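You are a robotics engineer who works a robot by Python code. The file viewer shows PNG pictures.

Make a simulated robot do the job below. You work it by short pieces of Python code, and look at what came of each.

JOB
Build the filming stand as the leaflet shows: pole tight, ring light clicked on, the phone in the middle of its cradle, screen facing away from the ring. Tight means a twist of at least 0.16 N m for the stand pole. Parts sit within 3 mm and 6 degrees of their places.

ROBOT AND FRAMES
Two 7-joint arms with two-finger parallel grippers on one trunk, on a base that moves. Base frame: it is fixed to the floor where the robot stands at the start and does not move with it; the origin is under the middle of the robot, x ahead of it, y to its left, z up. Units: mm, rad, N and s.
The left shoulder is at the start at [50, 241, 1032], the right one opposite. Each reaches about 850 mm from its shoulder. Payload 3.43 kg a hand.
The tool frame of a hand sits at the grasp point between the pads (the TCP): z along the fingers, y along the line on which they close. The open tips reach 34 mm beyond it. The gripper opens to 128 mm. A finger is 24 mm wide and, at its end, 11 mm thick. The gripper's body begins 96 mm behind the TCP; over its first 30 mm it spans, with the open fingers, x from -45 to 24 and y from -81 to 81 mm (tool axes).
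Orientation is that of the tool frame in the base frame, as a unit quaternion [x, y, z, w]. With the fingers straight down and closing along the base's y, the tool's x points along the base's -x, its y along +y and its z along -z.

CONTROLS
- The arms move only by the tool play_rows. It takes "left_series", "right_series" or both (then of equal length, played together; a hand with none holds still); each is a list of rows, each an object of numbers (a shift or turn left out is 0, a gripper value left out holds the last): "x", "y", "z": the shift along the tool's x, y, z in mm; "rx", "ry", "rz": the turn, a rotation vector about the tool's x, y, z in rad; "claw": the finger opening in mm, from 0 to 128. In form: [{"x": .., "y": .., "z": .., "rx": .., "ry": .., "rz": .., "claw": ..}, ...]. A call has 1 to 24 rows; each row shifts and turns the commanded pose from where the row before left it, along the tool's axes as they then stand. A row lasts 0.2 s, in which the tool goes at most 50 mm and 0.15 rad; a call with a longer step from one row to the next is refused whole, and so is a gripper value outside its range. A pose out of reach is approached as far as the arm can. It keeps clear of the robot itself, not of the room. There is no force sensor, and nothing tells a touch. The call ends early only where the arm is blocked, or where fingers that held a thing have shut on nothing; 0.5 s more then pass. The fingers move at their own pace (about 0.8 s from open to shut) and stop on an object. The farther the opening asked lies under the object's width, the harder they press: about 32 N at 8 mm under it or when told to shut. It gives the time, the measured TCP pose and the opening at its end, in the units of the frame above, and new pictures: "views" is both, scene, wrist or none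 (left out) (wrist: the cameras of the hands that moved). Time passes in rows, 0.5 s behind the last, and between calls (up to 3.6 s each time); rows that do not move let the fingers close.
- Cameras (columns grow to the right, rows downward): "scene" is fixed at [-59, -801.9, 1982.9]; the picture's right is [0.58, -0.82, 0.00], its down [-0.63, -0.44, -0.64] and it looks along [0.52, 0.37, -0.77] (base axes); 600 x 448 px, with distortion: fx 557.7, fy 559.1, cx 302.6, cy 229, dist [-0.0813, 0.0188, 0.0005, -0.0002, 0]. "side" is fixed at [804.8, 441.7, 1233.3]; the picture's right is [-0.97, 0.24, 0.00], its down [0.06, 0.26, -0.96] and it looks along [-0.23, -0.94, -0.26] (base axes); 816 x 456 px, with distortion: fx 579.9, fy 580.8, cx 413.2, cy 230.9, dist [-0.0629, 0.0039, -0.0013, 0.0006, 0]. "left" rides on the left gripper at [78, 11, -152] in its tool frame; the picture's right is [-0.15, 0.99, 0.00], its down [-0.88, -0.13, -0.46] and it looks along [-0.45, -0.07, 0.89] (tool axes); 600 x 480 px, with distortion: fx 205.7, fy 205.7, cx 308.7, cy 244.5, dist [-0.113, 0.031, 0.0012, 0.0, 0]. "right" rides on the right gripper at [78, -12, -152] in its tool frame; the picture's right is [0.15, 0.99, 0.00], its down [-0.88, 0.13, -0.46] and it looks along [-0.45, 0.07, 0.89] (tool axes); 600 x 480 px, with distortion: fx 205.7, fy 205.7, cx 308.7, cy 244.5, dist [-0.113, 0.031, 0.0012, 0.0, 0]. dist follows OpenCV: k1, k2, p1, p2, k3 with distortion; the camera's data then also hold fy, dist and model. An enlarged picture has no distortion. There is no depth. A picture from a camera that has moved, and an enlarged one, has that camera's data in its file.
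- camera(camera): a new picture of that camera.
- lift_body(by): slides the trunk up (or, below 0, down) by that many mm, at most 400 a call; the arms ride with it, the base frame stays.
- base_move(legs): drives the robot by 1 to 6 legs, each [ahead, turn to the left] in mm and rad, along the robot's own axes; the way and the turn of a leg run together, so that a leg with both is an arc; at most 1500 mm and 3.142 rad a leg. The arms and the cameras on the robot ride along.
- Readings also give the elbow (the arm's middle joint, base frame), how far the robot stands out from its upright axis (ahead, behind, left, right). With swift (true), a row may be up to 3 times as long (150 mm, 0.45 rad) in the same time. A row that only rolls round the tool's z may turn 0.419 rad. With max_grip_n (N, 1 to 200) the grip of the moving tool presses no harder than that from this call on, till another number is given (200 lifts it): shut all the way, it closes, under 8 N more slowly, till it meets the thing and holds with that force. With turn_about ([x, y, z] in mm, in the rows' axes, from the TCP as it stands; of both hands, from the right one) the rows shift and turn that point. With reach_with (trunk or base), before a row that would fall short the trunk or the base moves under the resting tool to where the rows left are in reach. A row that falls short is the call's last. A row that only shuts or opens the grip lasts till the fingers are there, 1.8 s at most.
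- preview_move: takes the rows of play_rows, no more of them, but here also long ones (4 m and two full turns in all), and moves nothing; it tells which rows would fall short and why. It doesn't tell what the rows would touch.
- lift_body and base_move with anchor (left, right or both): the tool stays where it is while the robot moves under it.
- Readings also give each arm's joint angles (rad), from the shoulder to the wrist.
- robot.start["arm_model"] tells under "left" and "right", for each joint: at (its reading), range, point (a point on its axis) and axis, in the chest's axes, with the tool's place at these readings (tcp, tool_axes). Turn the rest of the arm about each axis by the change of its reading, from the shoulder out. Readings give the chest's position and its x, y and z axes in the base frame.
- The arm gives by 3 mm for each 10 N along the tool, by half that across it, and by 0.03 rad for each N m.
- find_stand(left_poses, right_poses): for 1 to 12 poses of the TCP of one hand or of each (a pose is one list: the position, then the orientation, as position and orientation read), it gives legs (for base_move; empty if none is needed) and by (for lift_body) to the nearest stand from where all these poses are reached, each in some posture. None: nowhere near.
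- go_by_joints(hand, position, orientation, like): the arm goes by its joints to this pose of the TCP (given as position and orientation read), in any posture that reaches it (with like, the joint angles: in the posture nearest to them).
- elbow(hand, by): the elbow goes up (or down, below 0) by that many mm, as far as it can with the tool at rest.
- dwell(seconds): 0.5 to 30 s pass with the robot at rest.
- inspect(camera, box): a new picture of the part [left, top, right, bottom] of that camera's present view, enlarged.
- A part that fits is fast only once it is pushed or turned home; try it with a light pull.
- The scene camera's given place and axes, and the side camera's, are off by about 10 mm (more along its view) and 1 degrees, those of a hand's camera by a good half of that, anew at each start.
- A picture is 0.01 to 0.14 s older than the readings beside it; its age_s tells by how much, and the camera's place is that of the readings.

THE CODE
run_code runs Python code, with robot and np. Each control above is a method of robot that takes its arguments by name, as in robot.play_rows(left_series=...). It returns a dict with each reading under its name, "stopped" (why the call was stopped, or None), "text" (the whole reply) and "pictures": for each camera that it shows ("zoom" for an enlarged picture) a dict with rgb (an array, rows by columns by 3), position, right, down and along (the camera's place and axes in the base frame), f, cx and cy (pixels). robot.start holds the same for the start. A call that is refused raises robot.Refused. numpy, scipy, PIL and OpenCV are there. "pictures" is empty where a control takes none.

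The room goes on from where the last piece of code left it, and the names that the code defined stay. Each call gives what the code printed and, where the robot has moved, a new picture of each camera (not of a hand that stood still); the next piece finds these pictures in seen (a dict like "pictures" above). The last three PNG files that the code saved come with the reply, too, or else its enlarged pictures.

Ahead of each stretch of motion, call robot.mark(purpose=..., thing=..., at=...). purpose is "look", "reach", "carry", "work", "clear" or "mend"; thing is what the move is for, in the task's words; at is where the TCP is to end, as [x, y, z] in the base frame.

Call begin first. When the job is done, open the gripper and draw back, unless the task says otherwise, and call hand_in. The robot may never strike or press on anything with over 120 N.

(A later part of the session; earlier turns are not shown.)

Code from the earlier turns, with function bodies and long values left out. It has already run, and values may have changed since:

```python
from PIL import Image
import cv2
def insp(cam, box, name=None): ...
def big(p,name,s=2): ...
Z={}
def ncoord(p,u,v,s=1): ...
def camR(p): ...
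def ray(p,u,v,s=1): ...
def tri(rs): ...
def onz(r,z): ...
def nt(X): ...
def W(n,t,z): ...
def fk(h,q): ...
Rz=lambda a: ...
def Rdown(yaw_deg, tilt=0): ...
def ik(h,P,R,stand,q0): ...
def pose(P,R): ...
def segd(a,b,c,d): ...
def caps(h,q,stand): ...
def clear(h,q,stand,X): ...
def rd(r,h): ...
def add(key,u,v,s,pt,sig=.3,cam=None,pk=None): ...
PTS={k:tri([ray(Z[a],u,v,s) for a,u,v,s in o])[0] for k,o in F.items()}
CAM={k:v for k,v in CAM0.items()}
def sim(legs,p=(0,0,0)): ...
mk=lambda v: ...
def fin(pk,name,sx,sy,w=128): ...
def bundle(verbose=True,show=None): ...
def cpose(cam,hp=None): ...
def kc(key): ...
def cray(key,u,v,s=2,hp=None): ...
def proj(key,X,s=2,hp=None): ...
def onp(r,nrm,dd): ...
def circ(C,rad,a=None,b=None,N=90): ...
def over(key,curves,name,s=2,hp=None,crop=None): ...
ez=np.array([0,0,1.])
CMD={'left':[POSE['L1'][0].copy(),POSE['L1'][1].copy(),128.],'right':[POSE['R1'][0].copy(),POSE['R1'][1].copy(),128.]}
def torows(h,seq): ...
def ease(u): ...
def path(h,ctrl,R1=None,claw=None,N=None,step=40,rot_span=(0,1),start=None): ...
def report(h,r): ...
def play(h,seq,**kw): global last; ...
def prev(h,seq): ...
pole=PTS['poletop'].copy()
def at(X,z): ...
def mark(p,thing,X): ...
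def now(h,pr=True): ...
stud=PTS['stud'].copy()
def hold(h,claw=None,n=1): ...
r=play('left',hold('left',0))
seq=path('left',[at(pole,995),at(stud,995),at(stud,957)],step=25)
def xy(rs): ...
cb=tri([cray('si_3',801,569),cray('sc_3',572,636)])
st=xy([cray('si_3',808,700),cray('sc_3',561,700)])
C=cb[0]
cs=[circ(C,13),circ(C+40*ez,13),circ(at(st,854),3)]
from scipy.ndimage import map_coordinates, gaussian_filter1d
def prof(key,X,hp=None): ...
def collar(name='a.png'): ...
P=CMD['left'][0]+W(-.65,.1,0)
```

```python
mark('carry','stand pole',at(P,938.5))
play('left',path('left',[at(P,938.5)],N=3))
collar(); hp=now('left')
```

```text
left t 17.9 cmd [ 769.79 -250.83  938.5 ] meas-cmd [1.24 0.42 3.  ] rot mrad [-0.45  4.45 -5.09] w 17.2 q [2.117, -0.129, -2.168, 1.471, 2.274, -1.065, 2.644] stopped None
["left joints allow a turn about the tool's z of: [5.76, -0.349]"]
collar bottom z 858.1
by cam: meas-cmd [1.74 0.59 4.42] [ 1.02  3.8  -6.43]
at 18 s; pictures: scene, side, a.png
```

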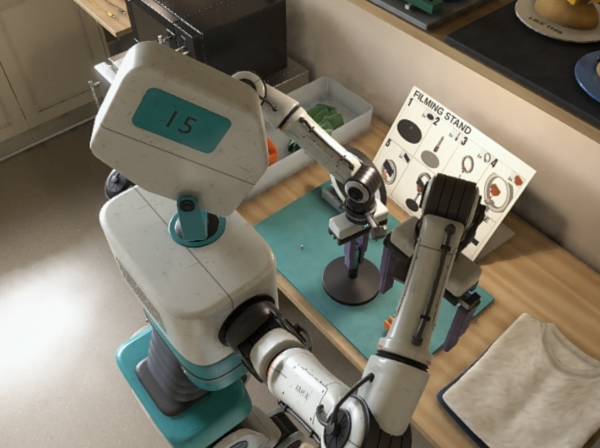

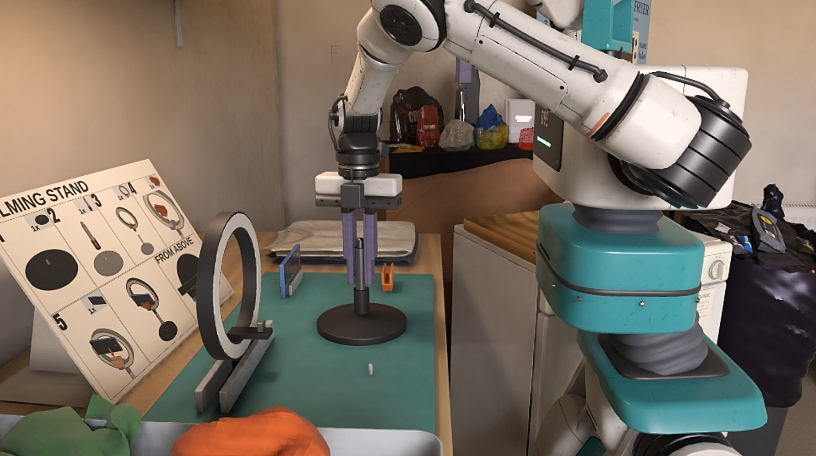

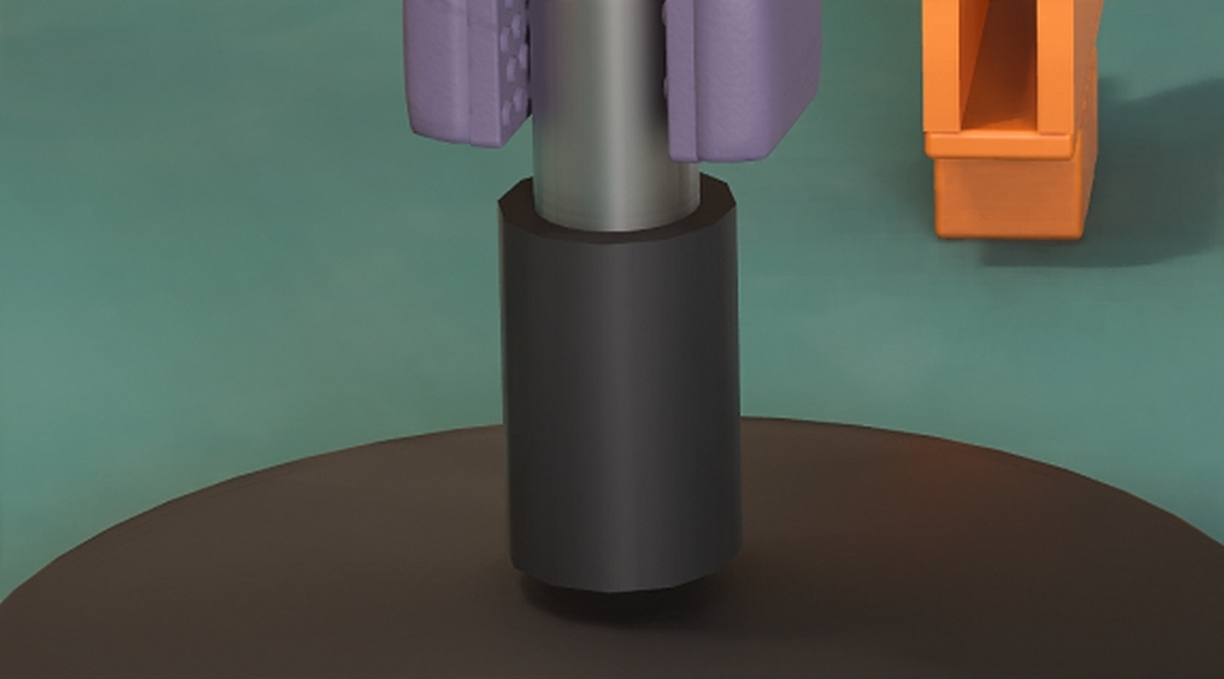

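```python
def roll(h,ang,dz=0,claw=None,rate=.41,start=None):
    P,R,_=start or CMD[h]; N=int(np.ceil(abs(ang)/rate))+1
    w=np.ones(N); w[0]=w[-1]=.5; u=np.cumsum(w)/w.sum()
    return [(P+ez*dz*a,R@Rz(ang*a),claw if i==0 else None) for i,a in enumerate(u)]
Z['si_b0']=insp('side',[312,295,412,350]); Z['sc_b0']=insp('scene',[318,252,386,308])
mark('work','stand pole',CMD['left'][0]-.5*ez)
play('left',roll('left',3.14,-.5)); collar(); hp=now('left')
```

```text
left t 20.1 cmd [ 769.79 -250.83  938.  ] meas-cmd [1.31 0.55 3.  ] rot mrad [ 1.23  5.52 -7.95] w 17.2 q [1.836, -0.007, -1.84, 1.464, 1.871, -1.346, -0.332] stopped None
["left joints allow a turn about the tool's z of: [2.618, -3.491]"]
collar bottom z 857.6
by cam: meas-cmd [ 1.74 -0.18  4.66] [ 2.42  3.51 -5.79]
at 20 s; pictures: scene, left, side, a.png
```

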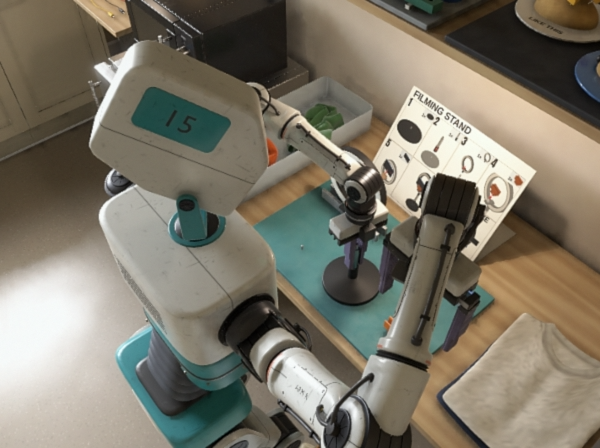

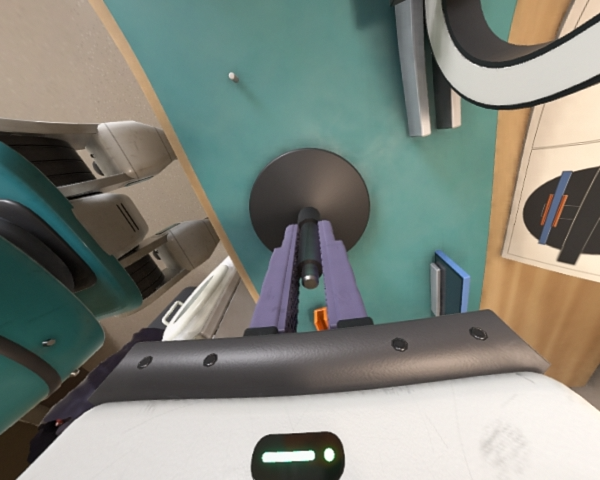

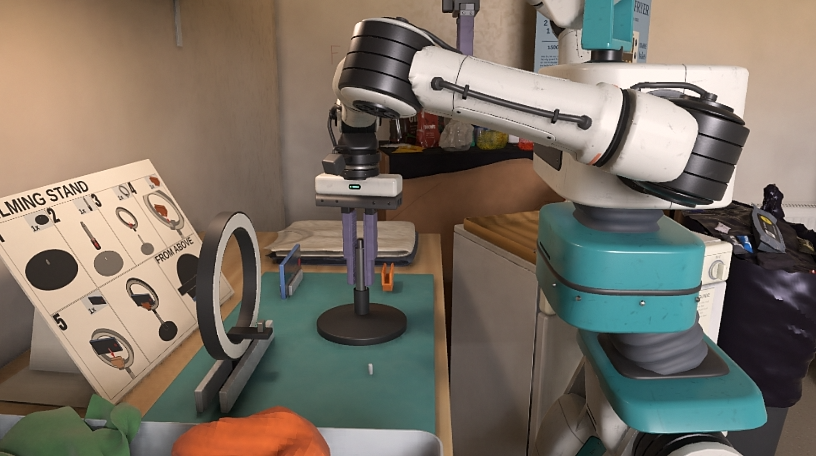

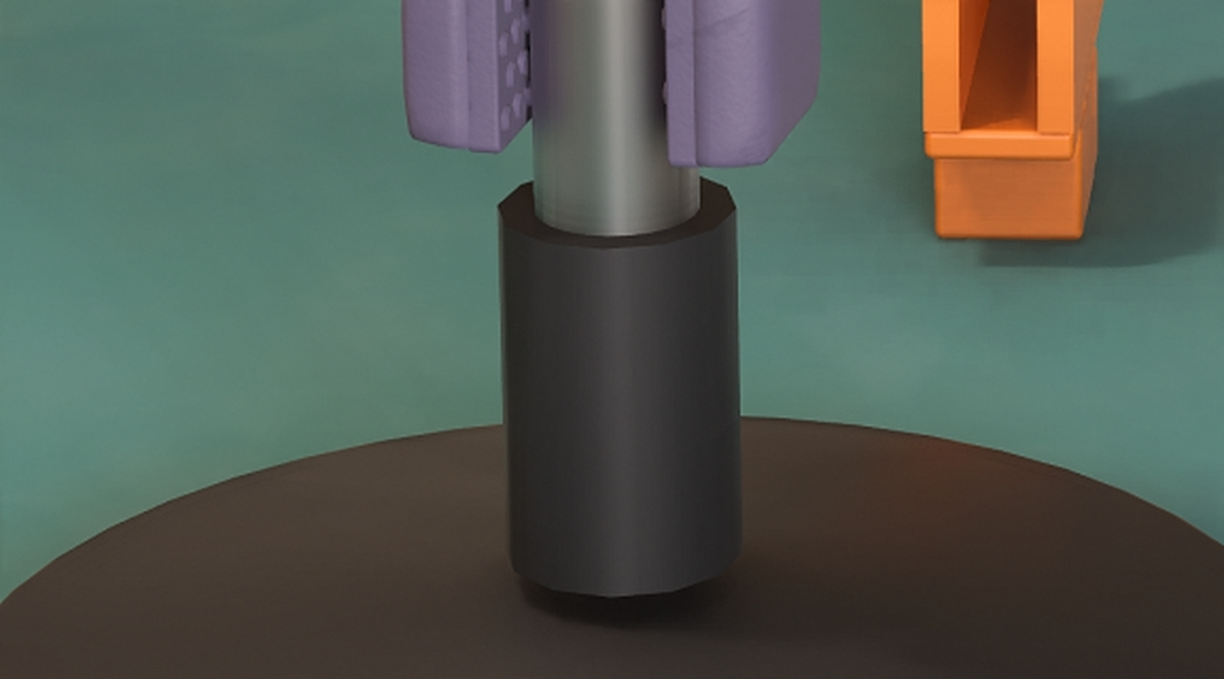

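```python
mark('work','stand pole',CMD['left'][0]-.4*ez)
play('left',roll('left',2.4,-.38)); collar()
def back(ang):
    mark('work','stand pole',CMD['left'][0])
    play('left',hold('left',32)+roll('left',-ang))
back(5.6); collar('b.png'); now('left')
Z['l4']=insp('left',[250,170,380,310]); big(Z['l4'],'c.png')
```

```text
left t 21.9 cmd [ 769.79 -250.83  937.62] meas-cmd [1.32 0.13 1.98] rot mrad [ 1.18  1.61 -7.64] w 17.2 q [1.712, 0.024, -1.689, 1.475, 1.723, -1.47, -2.7] stopped None
["left joints allow a turn about the tool's z of: [0.175, -5.934]"]
collar bottom z 857.25
left t 25.9 cmd [ 769.79 -250.83  937.62] meas-cmd [ 1.17 -0.84 -1.92] rot mrad [-1.12  1.66 -2.78] w 32.5 q [2.101, -0.131, -2.162, 1.468, 2.257, -1.068, 2.712] stopped None
["left joints allow a turn about the tool's z of: [5.76, -0.349]"]
collar bottom z 857.25
by cam: meas-cmd [ 0.5  -1.22 -0.37] [-2.04  1.6  -3.21]
at 26 s; pictures: scene, left, side, a.png, b.png, c.png
```

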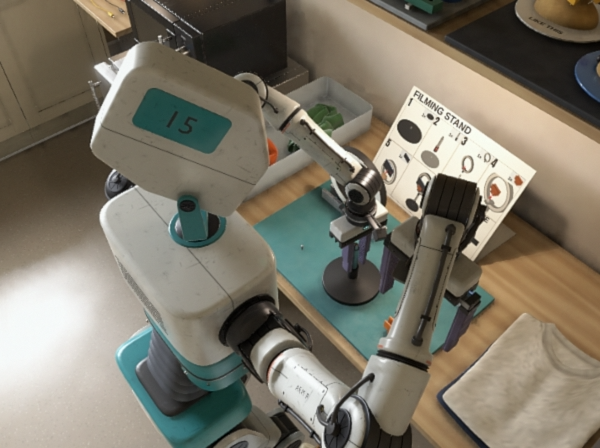

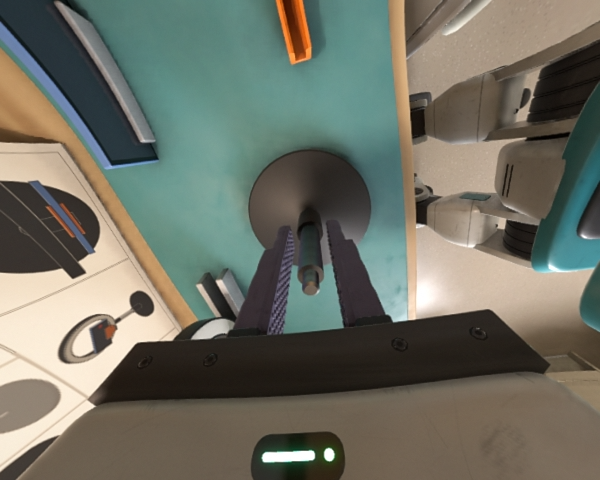

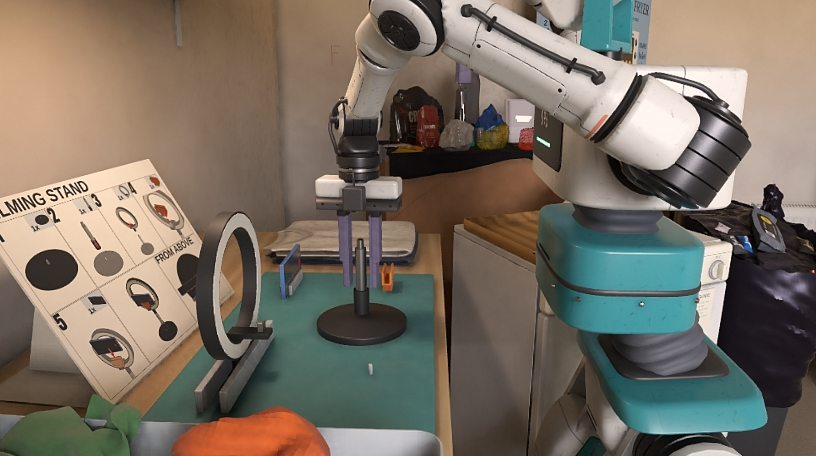

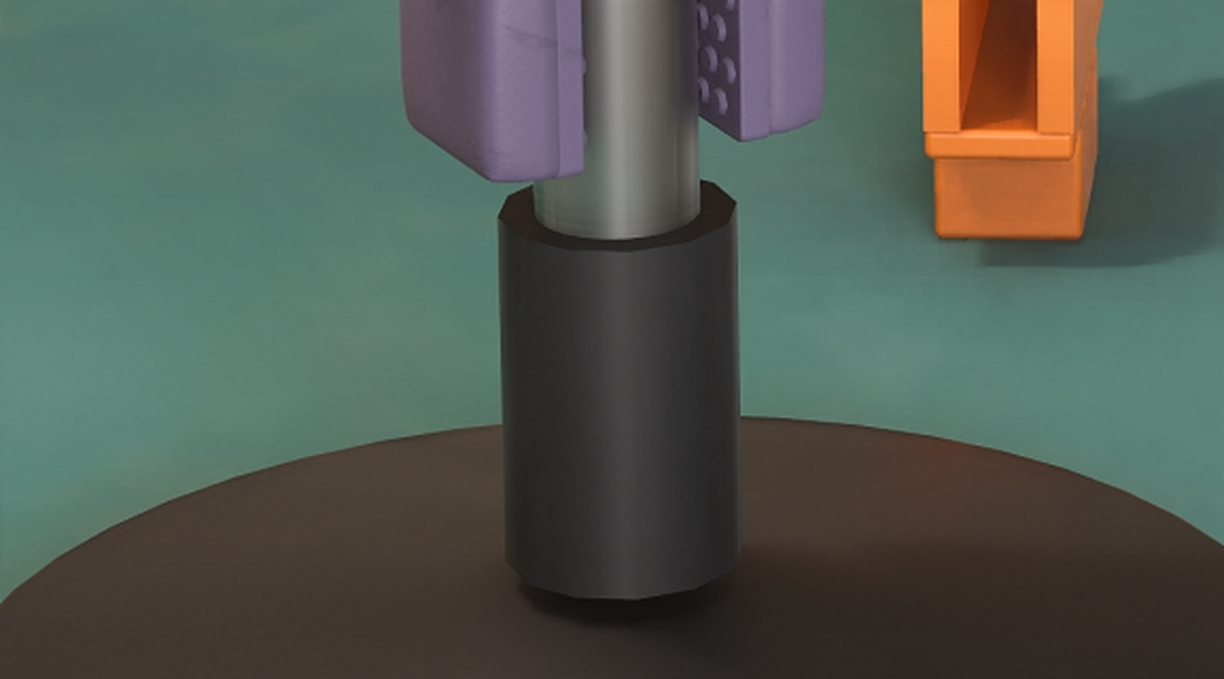

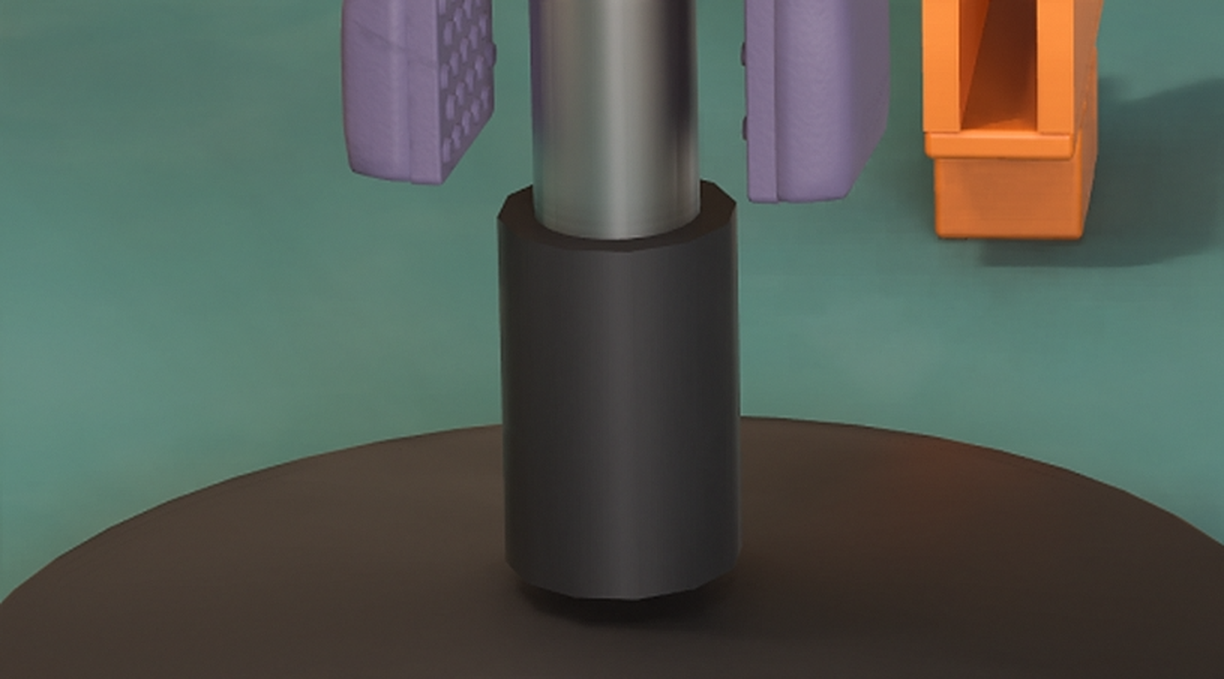

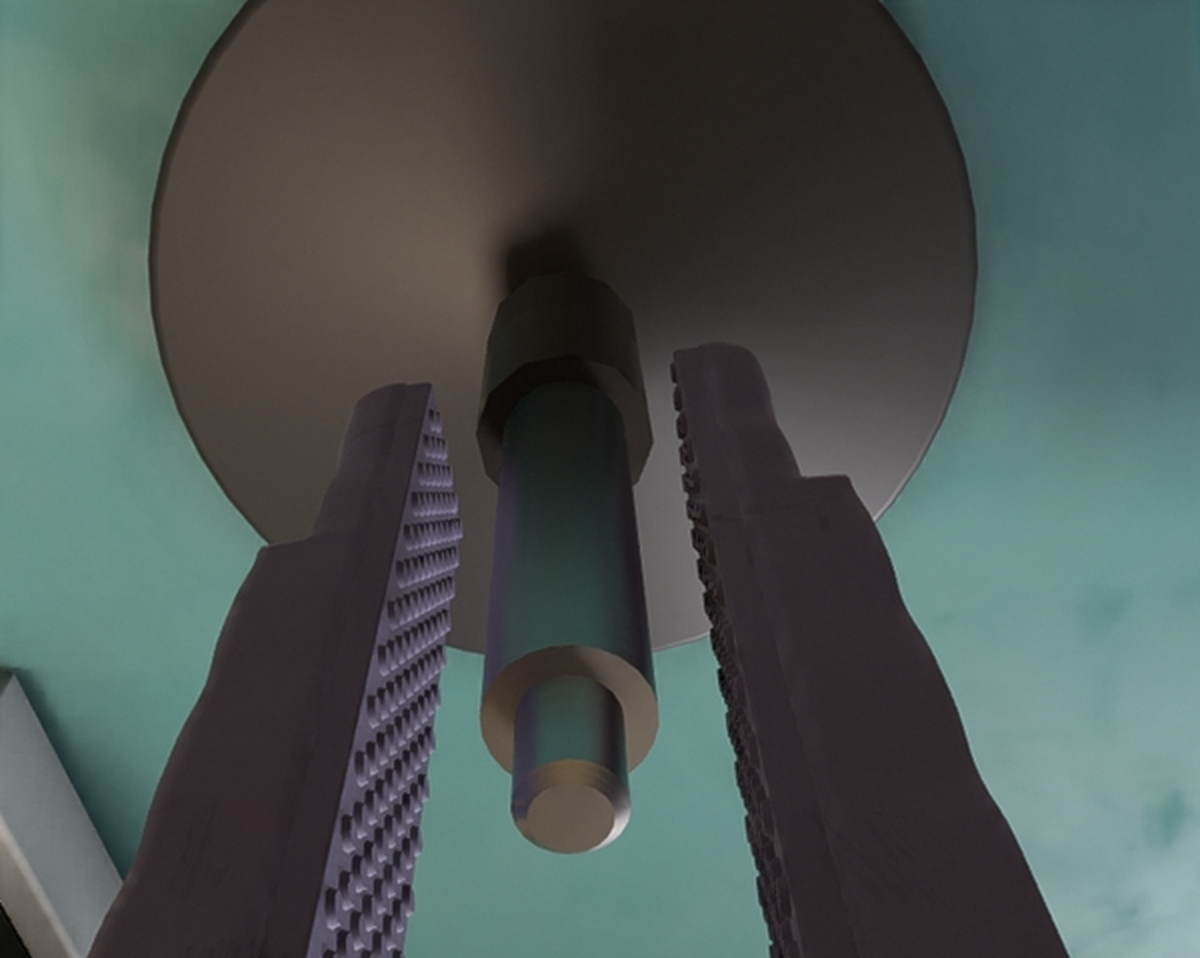

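```python
def stroke(ang,shift=np.zeros(3),pre=1.5,g=20):
    mark('work','stand pole',CMD['left'][0]+shift-ez*(ang/2/np.pi+pre))
    P,R,_=CMD['left']; s0=[P+shift,R,0]
    first=([(P+shift,R,None)] if np.any(shift) else [])+[(P+shift,R,0)]
    play('left',first,max_grip_n=g)
    Z['l_pre']=insp('left',[285,195,335,245])
    play('left',roll('left',ang,-(ang/2/np.pi+pre))); now('left')
    Z['l_post']=insp('left',[285,195,335,245])
    im=np.hstack([Z['l_pre']['rgb'],Z['l_post']['rgb']]).astype(float); Image.fromarray((255*(im/255)**.55).astype('uint8')).save('c.png')
    return collar()
def back(ang,up=1.5):
    mark('work','stand pole',CMD['left'][0]+up*ez)
    play('left',hold('left',32)+roll('left',-ang,up))
z=stroke(5.6,W(0,.7,0))
if z<857.25-.7:
    back(5.6); z2=stroke(5.6)
```

```text
left t 27.4 cmd [ 769.79 -250.13  937.62] meas-cmd [ 0.5   0.14 -1.12] rot mrad [-1.12  1.66 -5.56] w 17.5 q [2.101, -0.127, -2.162, 1.473, 2.255, -1.066, 2.716] stopped None
["left joints allow a turn about the tool's z of: [5.76, -0.349]"]
left t 30.8 cmd [ 769.79 -250.13  935.23] meas-cmd [ 0.45 -0.8   0.27] rot mrad [0.   0.   5.16] w 17.4 q [1.702, 0.021, -1.696, 1.473, 1.714, -1.463, -2.709] stopped None
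["left joints allow a turn about the tool's z of: [0.175, -5.934]"]
by cam: meas-cmd [ 0.4  -1.32  0.88] [ 0.6  -0.04  2.4 ]
collar bottom z 856.35
left t 34.9 cmd [ 769.79 -250.13  936.73] meas-cmd [ 0.22 -0.35 -1.33] rot mrad [-2.24  3.31 -7.22] w 32.2 q [2.093, -0.122, -2.157, 1.475, 2.239, -1.07, 2.724] stopped None
["left joints allow a turn about the tool's z of: [5.76, -0.349]"]
left t 36.0 cmd [ 769.79 -250.13  936.73] meas-cmd [ 0.52 -0.68 -1.43] rot mrad [-2.24  3.31 -7.22] w 17.4 q [2.091, -0.124, -2.155, 1.471, 2.239, -1.072, 2.724] stopped None
["left joints allow a turn about the tool's z of: [5.76, -0.349]"]
left t 39.4 cmd [ 769.79 -250.13  934.34] meas-cmd [1.83 0.61 0.16] rot mrad [-1.18 -1.61 -0.43] w 17.4 q [1.698, 0.021, -1.693, 1.471, 1.71, -1.466, -2.705] stopped None
["left joints allow a turn about the tool's z of: [0.175, -5.934]"]
by cam: meas-cmd [ 1.15 -0.69  2.5 ] [ 0.45 -1.67  0.88]
collar bottom z 855.45
at 39 s; pictures: scene, left, side, c.png, a.png
```

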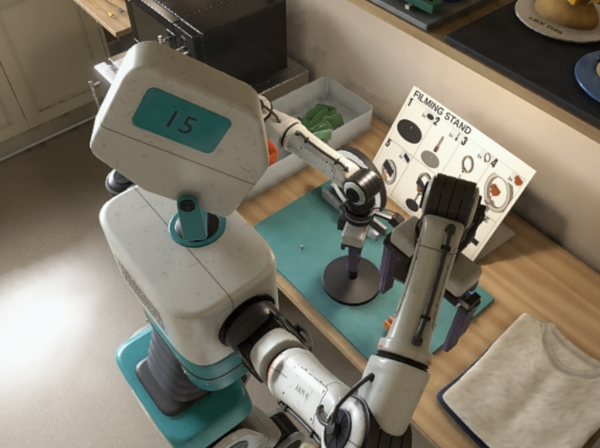

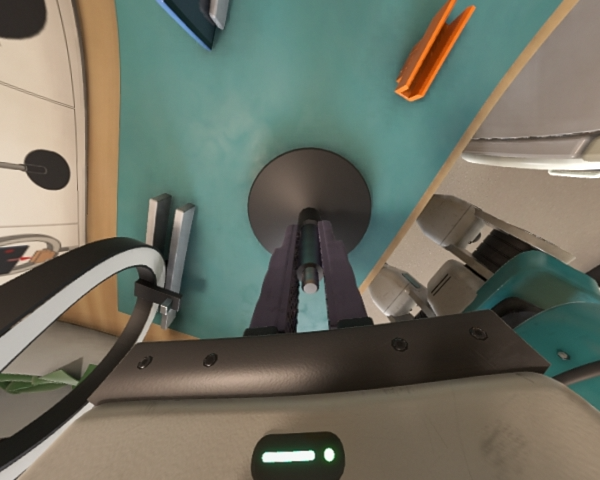

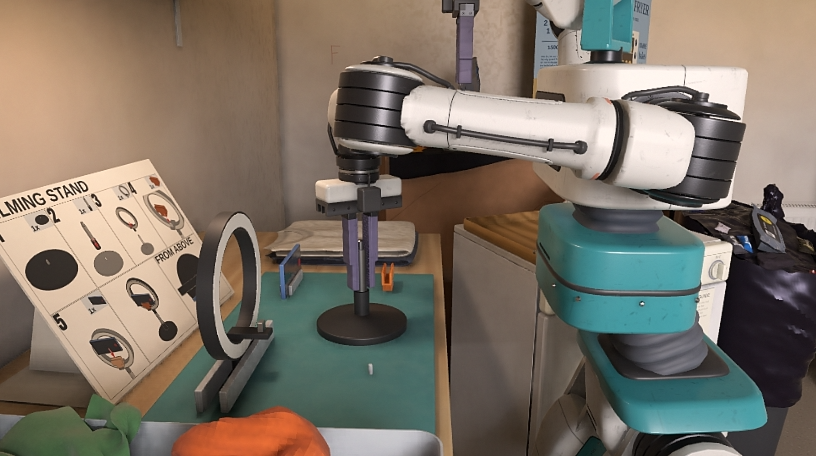

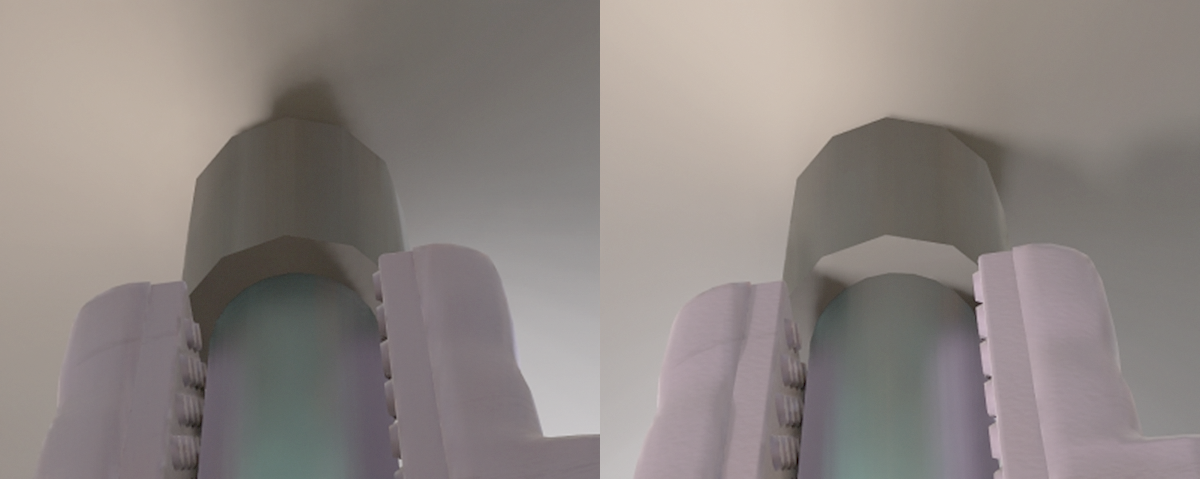

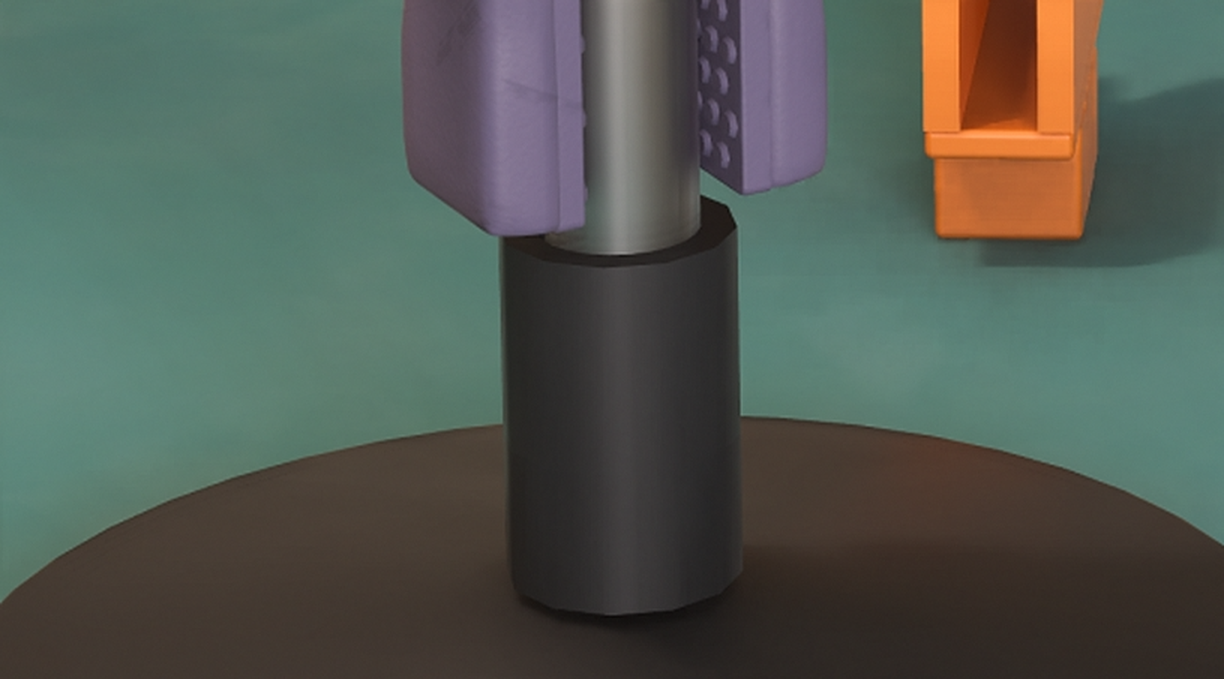

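```python
back(5.6,3.5); z=stroke(5.6)
```

```text
left t 43.4 cmd [ 769.79 -250.13  937.84] meas-cmd [ 0.33  0.41 -2.54] rot mrad [ 1.66  1.12 -2.78] w 32.5 q [2.087, -0.115, -2.145, 1.48, 2.224, -1.077, 2.733] stopped None
["left joints allow a turn about the tool's z of: [5.76, -0.349]"]
left t 44.6 cmd [ 769.79 -250.13  937.84] meas-cmd [ 1.15  0.84 -2.04] rot mrad [ 2.78 -0.53 -0.01] w 17.2 q [2.087, -0.113, -2.143, 1.48, 2.222, -1.079, 2.728] stopped None
["left joints allow a turn about the tool's z of: [5.76, -0.349]"]
left t 48.0 cmd [ 769.79 -250.13  935.45] meas-cmd [ 2.07  0.88 -1.45] rot mrad [ 1.61 -1.18 -0.43] w 17.2 q [1.696, 0.023, -1.691, 1.475, 1.707, -1.468, -2.704] stopped None
["left joints allow a turn about the tool's z of: [0.175, -5.934]"]
by cam: meas-cmd [ 0.7  -0.58  0.74] [ 1.06  1.58 -0.97]
collar bottom z 854.55
at 48 s; pictures: scene, side, c.png, a.png
```

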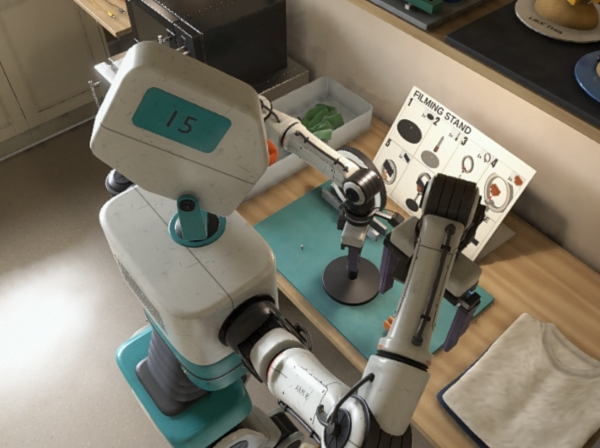

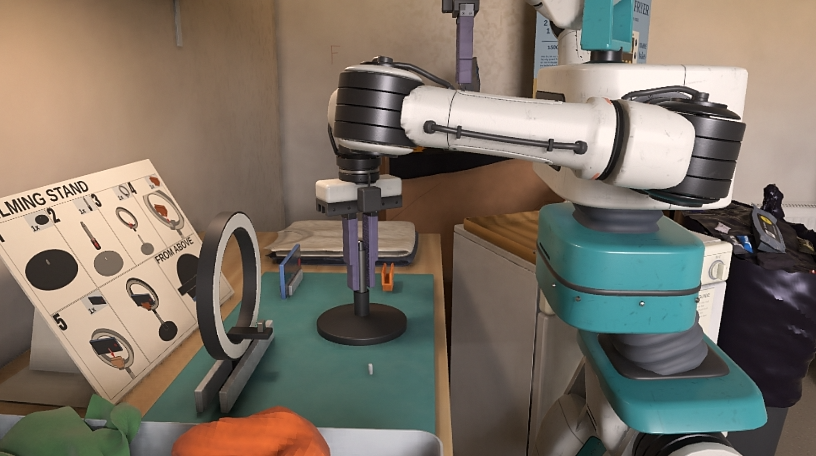

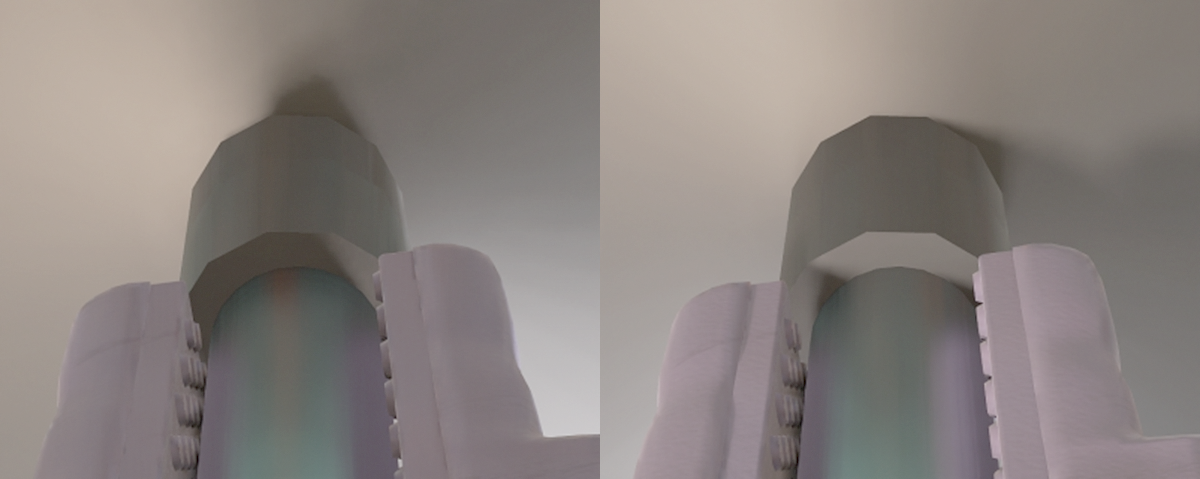

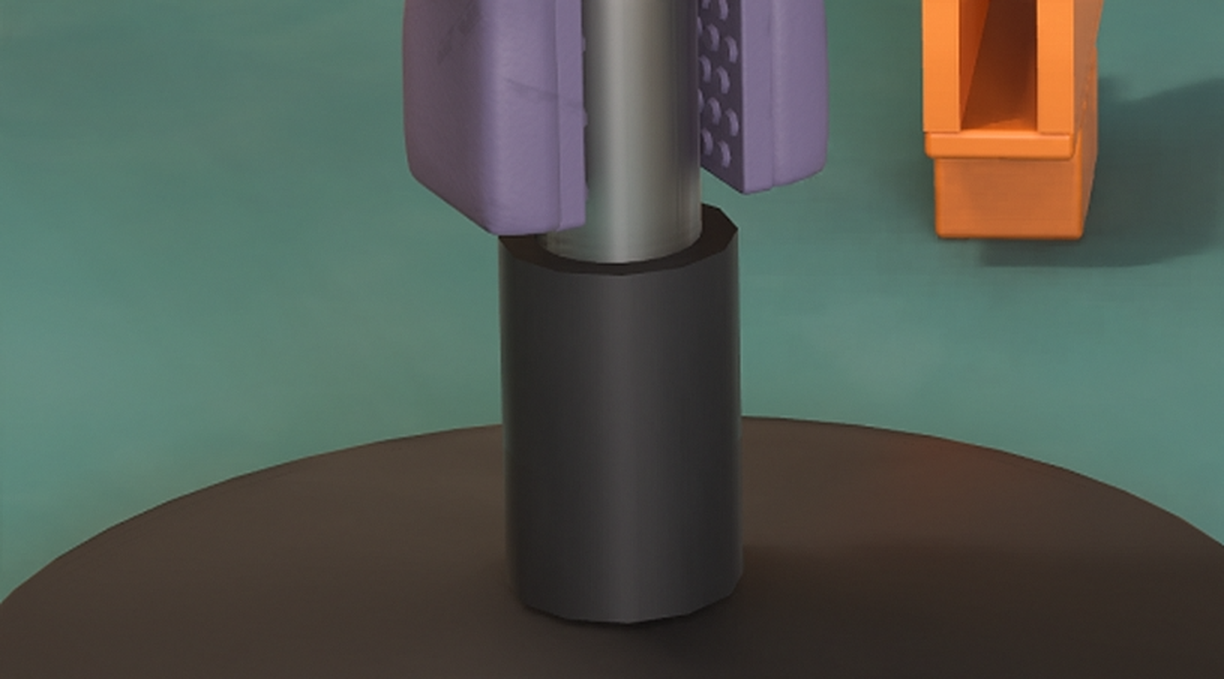

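```python
def rim(key,hp=None,z=843.5,a0=-55,a1=55):
    o=cpose(kc(key),hp)[0]; az=np.arctan2(*(st-o)[1::-1]); A=az+np.deg2rad(np.arange(a0,a1,.25)); rs=np.arange(70,80,.02); out=[]
    for a in A:
        g=prof(key,at(st,z)+rs[:,None]*np.array([np.cos(a),np.sin(a),0]),hp)[:,1]; d=np.clip(gaussian_filter1d(g,15,order=1),0,None); d=np.clip(d-.4*d.max(),0,None); out.append((rs*d).sum()/d.sum())
    out=np.array(out); res=out-np.polyval(np.polyfit(A-az,out,5),A-az)
    sp={k:2*np.mean(res*np.exp(1j*k*A)) for k in(24,28,32,36,40,48,64)}
    k=max(sp,key=lambda k:abs(sp[k])); print(key,'mean r',out.mean().round(2),'facets',k,'amp',abs(sp[k]).round(3),'phase deg',np.rad2deg(np.angle(sp[k])/k).round(2))
def basechk():
    Z['sc_b1']=insp('scene',[318,252,386,308]); rim('sc_b1',z=832.5,a0=120,a1=240)
    Z['si_b1']=insp('side',[312,295,412,350]); rim('si_b1',z=832.5,a0=120,a1=240)
rim('sc_b0',z=832.5,a0=120,a1=240); rim('si_b0',z=832.5,a0=120,a1=240); basechk()
back(5.6,3.0); z=stroke(2.7,pre=3); basechk()
```

```text
sc_b0 mean r 76.06 facets 24 amp 0.095 phase deg -2.8
si_b0 mean r 76.33 facets 24 amp 0.056 phase deg 5.71
sc_b1 mean r 76.6 facets 24 amp 0.095 phase deg 4.04
si_b1 mean r 75.96 facets 24 amp 0.054 phase deg -5.05
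left t 52.0 cmd [ 769.79 -250.13  938.45] meas-cmd [ 2.2   0.4  -4.05] rot mrad [-2.78  0.53 -5.56] w 32.7 q [2.059, -0.106, -2.122, 1.471, 2.19, -1.098, 2.747] stopped None
["left joints allow a turn about the tool's z of: [5.76, -0.349]"]
left t 53.1 cmd [ 769.79 -250.13  938.45] meas-cmd [ 1.15  0.84 -2.55] rot mrad [ 0.    0.   -0.01] w 17.5 q [2.061, -0.103, -2.119, 1.473, 2.189, -1.101, 2.744] stopped None
["left joints allow a turn about the tool's z of: [5.76, -0.349]"]
left t 55.1 cmd [ 769.79 -250.13  935.02] meas-cmd [ 0.79 -0.92  0.08] rot mrad [  0.17  -5.66 -10.39] w 17.4 q [1.841, -0.005, -1.855, 1.473, 1.874, -1.319, 0.171] stopped None
["left joints allow a turn about the tool's z of: [3.142, -2.967]"]
by cam: meas-cmd [ 1.56 -1.07  1.59] [ 0.99 -5.02 -8.88]
collar bottom z 854.15
sc_b1 mean r 76.46 facets 32 amp 0.096 phase deg 0.35
si_b1 mean r 76.08 facets 24 amp 0.058 phase deg -5.91
at 55 s; pictures: scene, left, side, c.png, a.png
```

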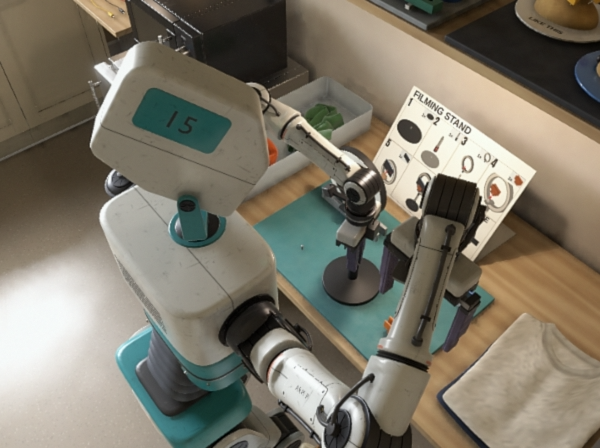

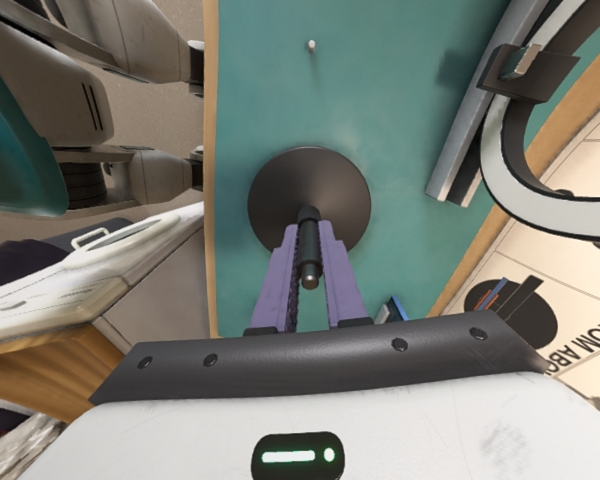

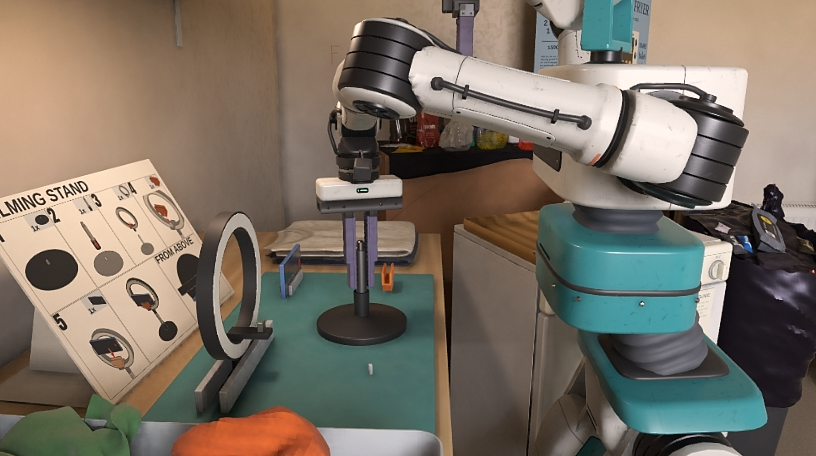

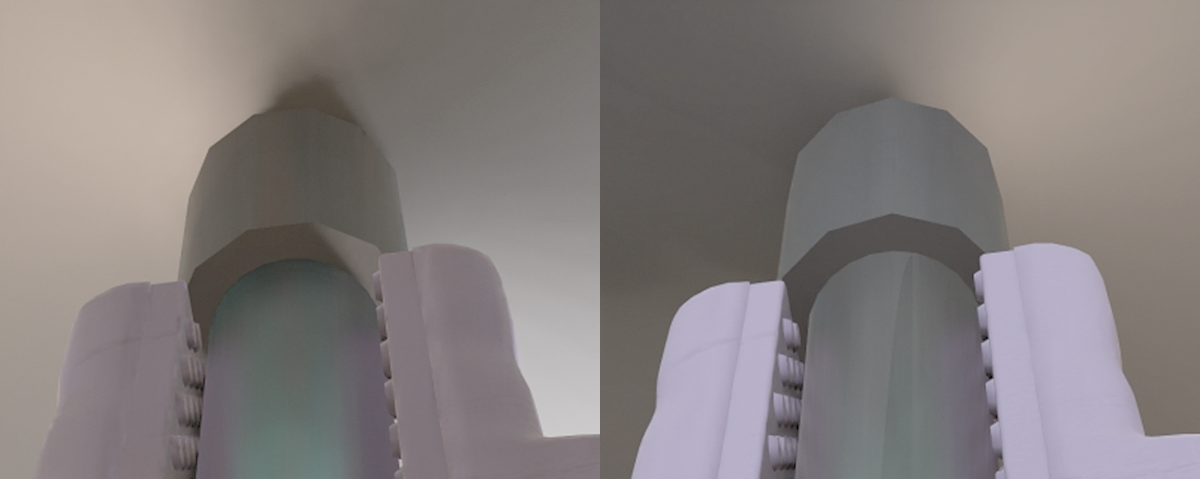

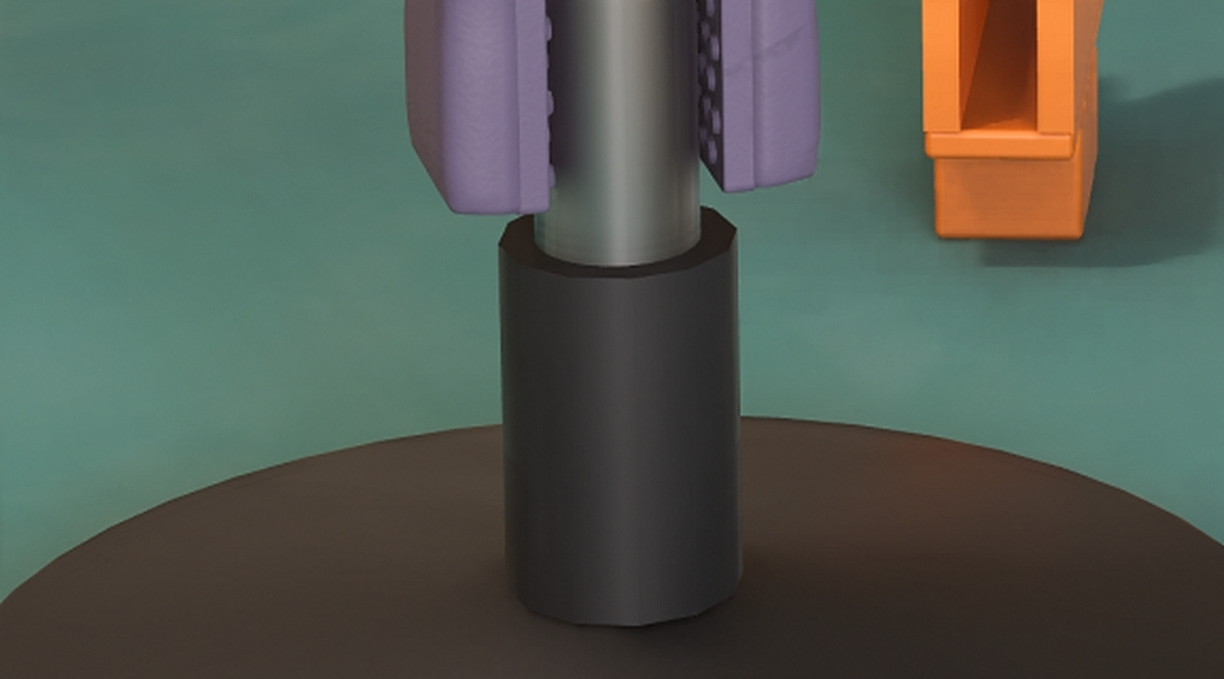

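```python
import matplotlib; matplotlib.use('Agg')
```

```text
Traceback (most recent call last):
  File "code29", line 2, in <module>
    import matplotlib; matplotlib.use('Agg')
    ^^^^^^^^^^^^^^^^^
ModuleNotFoundError: No module named 'matplotlib'
at 55 s; pictures: none, as the robot has not moved
```

```python
def rimprof(key,z,a0,a1,hp=None,r0=70,r1=80,C=None,sg=15,sign=1):
    C=st if C is None else C
    o=cpose(kc(key),hp)[0]; az=np.arctan2(*(C-o)[1::-1]); A=az+np.deg2rad(np.arange(a0,a1,.25)); rs=np.arange(r0,r1,.02); out=[]
    for a in A:
        g=prof(key,at(C,z)+rs[:,None]*np.array([np.cos(a),np.sin(a),0]),hp)[:,1]; d=np.clip(sign*gaussian_filter1d(g,sg,order=1),0,None); d=np.clip(d-.6*d.max(),0,None); out.append((rs*d).sum()/d.sum())
    out=np.array(out); return A,out-np.polyval(np.polyfit(A-az,out,5),A-az)
def plot(curves,name,sc=300):
    im=np.full((150*len(curves),1200,3),255,'uint8')
    for i,(A,r) in enumerate(curves):
        x=(A-A[0])/(A[-1]-A[0])*1199; cv2.polylines(im,[np.c_[x,150*i+75-r*sc].astype(np.int32)],False,(0,0,0),1)
    Image.fromarray(im).save(name)
cur=[rimprof(k,843.5,25,85) for k in('sc_base','sc_b0','sc_b1')]+[rimprof(k,832.5,130,200) for k in('si_b0','si_b1')]
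plot(cur,'a.png')
for A,r in cur:
    sp={k:2*np.mean(r*np.exp(1j*k*A)) for k in range(20,100)}; k=max(sp,key=lambda k:abs(sp[k])); print(k,abs(sp[k]).round(3),[(kk,abs(sp[kk]).round(3),np.rad2deg(np.angle(sp[kk])/kk).round(2)) for kk in(32,48)])
big(Z['sc_b1'],'b.png'); Z['l_b']=insp('left',[240,140,380,255]); big(Z['l_b'],'c.png')
```

```text
25 0.083 [(32, np.float64(0.049), np.float64(5.23)), (48, np.float64(0.044), np.float64(0.02))]
24 0.07 [(32, np.float64(0.036), np.float64(-3.96)), (48, np.float64(0.051), np.float64(0.23))]
24 0.08 [(32, np.float64(0.047), np.float64(-4.43)), (48, np.float64(0.046), np.float64(0.01))]
45 0.105 [(32, np.float64(0.081), np.float64(4.17)), (48, np.float64(0.065), np.float64(2.86))]
46 0.117 [(32, np.float64(0.062), np.float64(3.9)), (48, np.float64(0.084), np.float64(2.35))]
at 55 s; pictures: a.png, b.png, c.png
```

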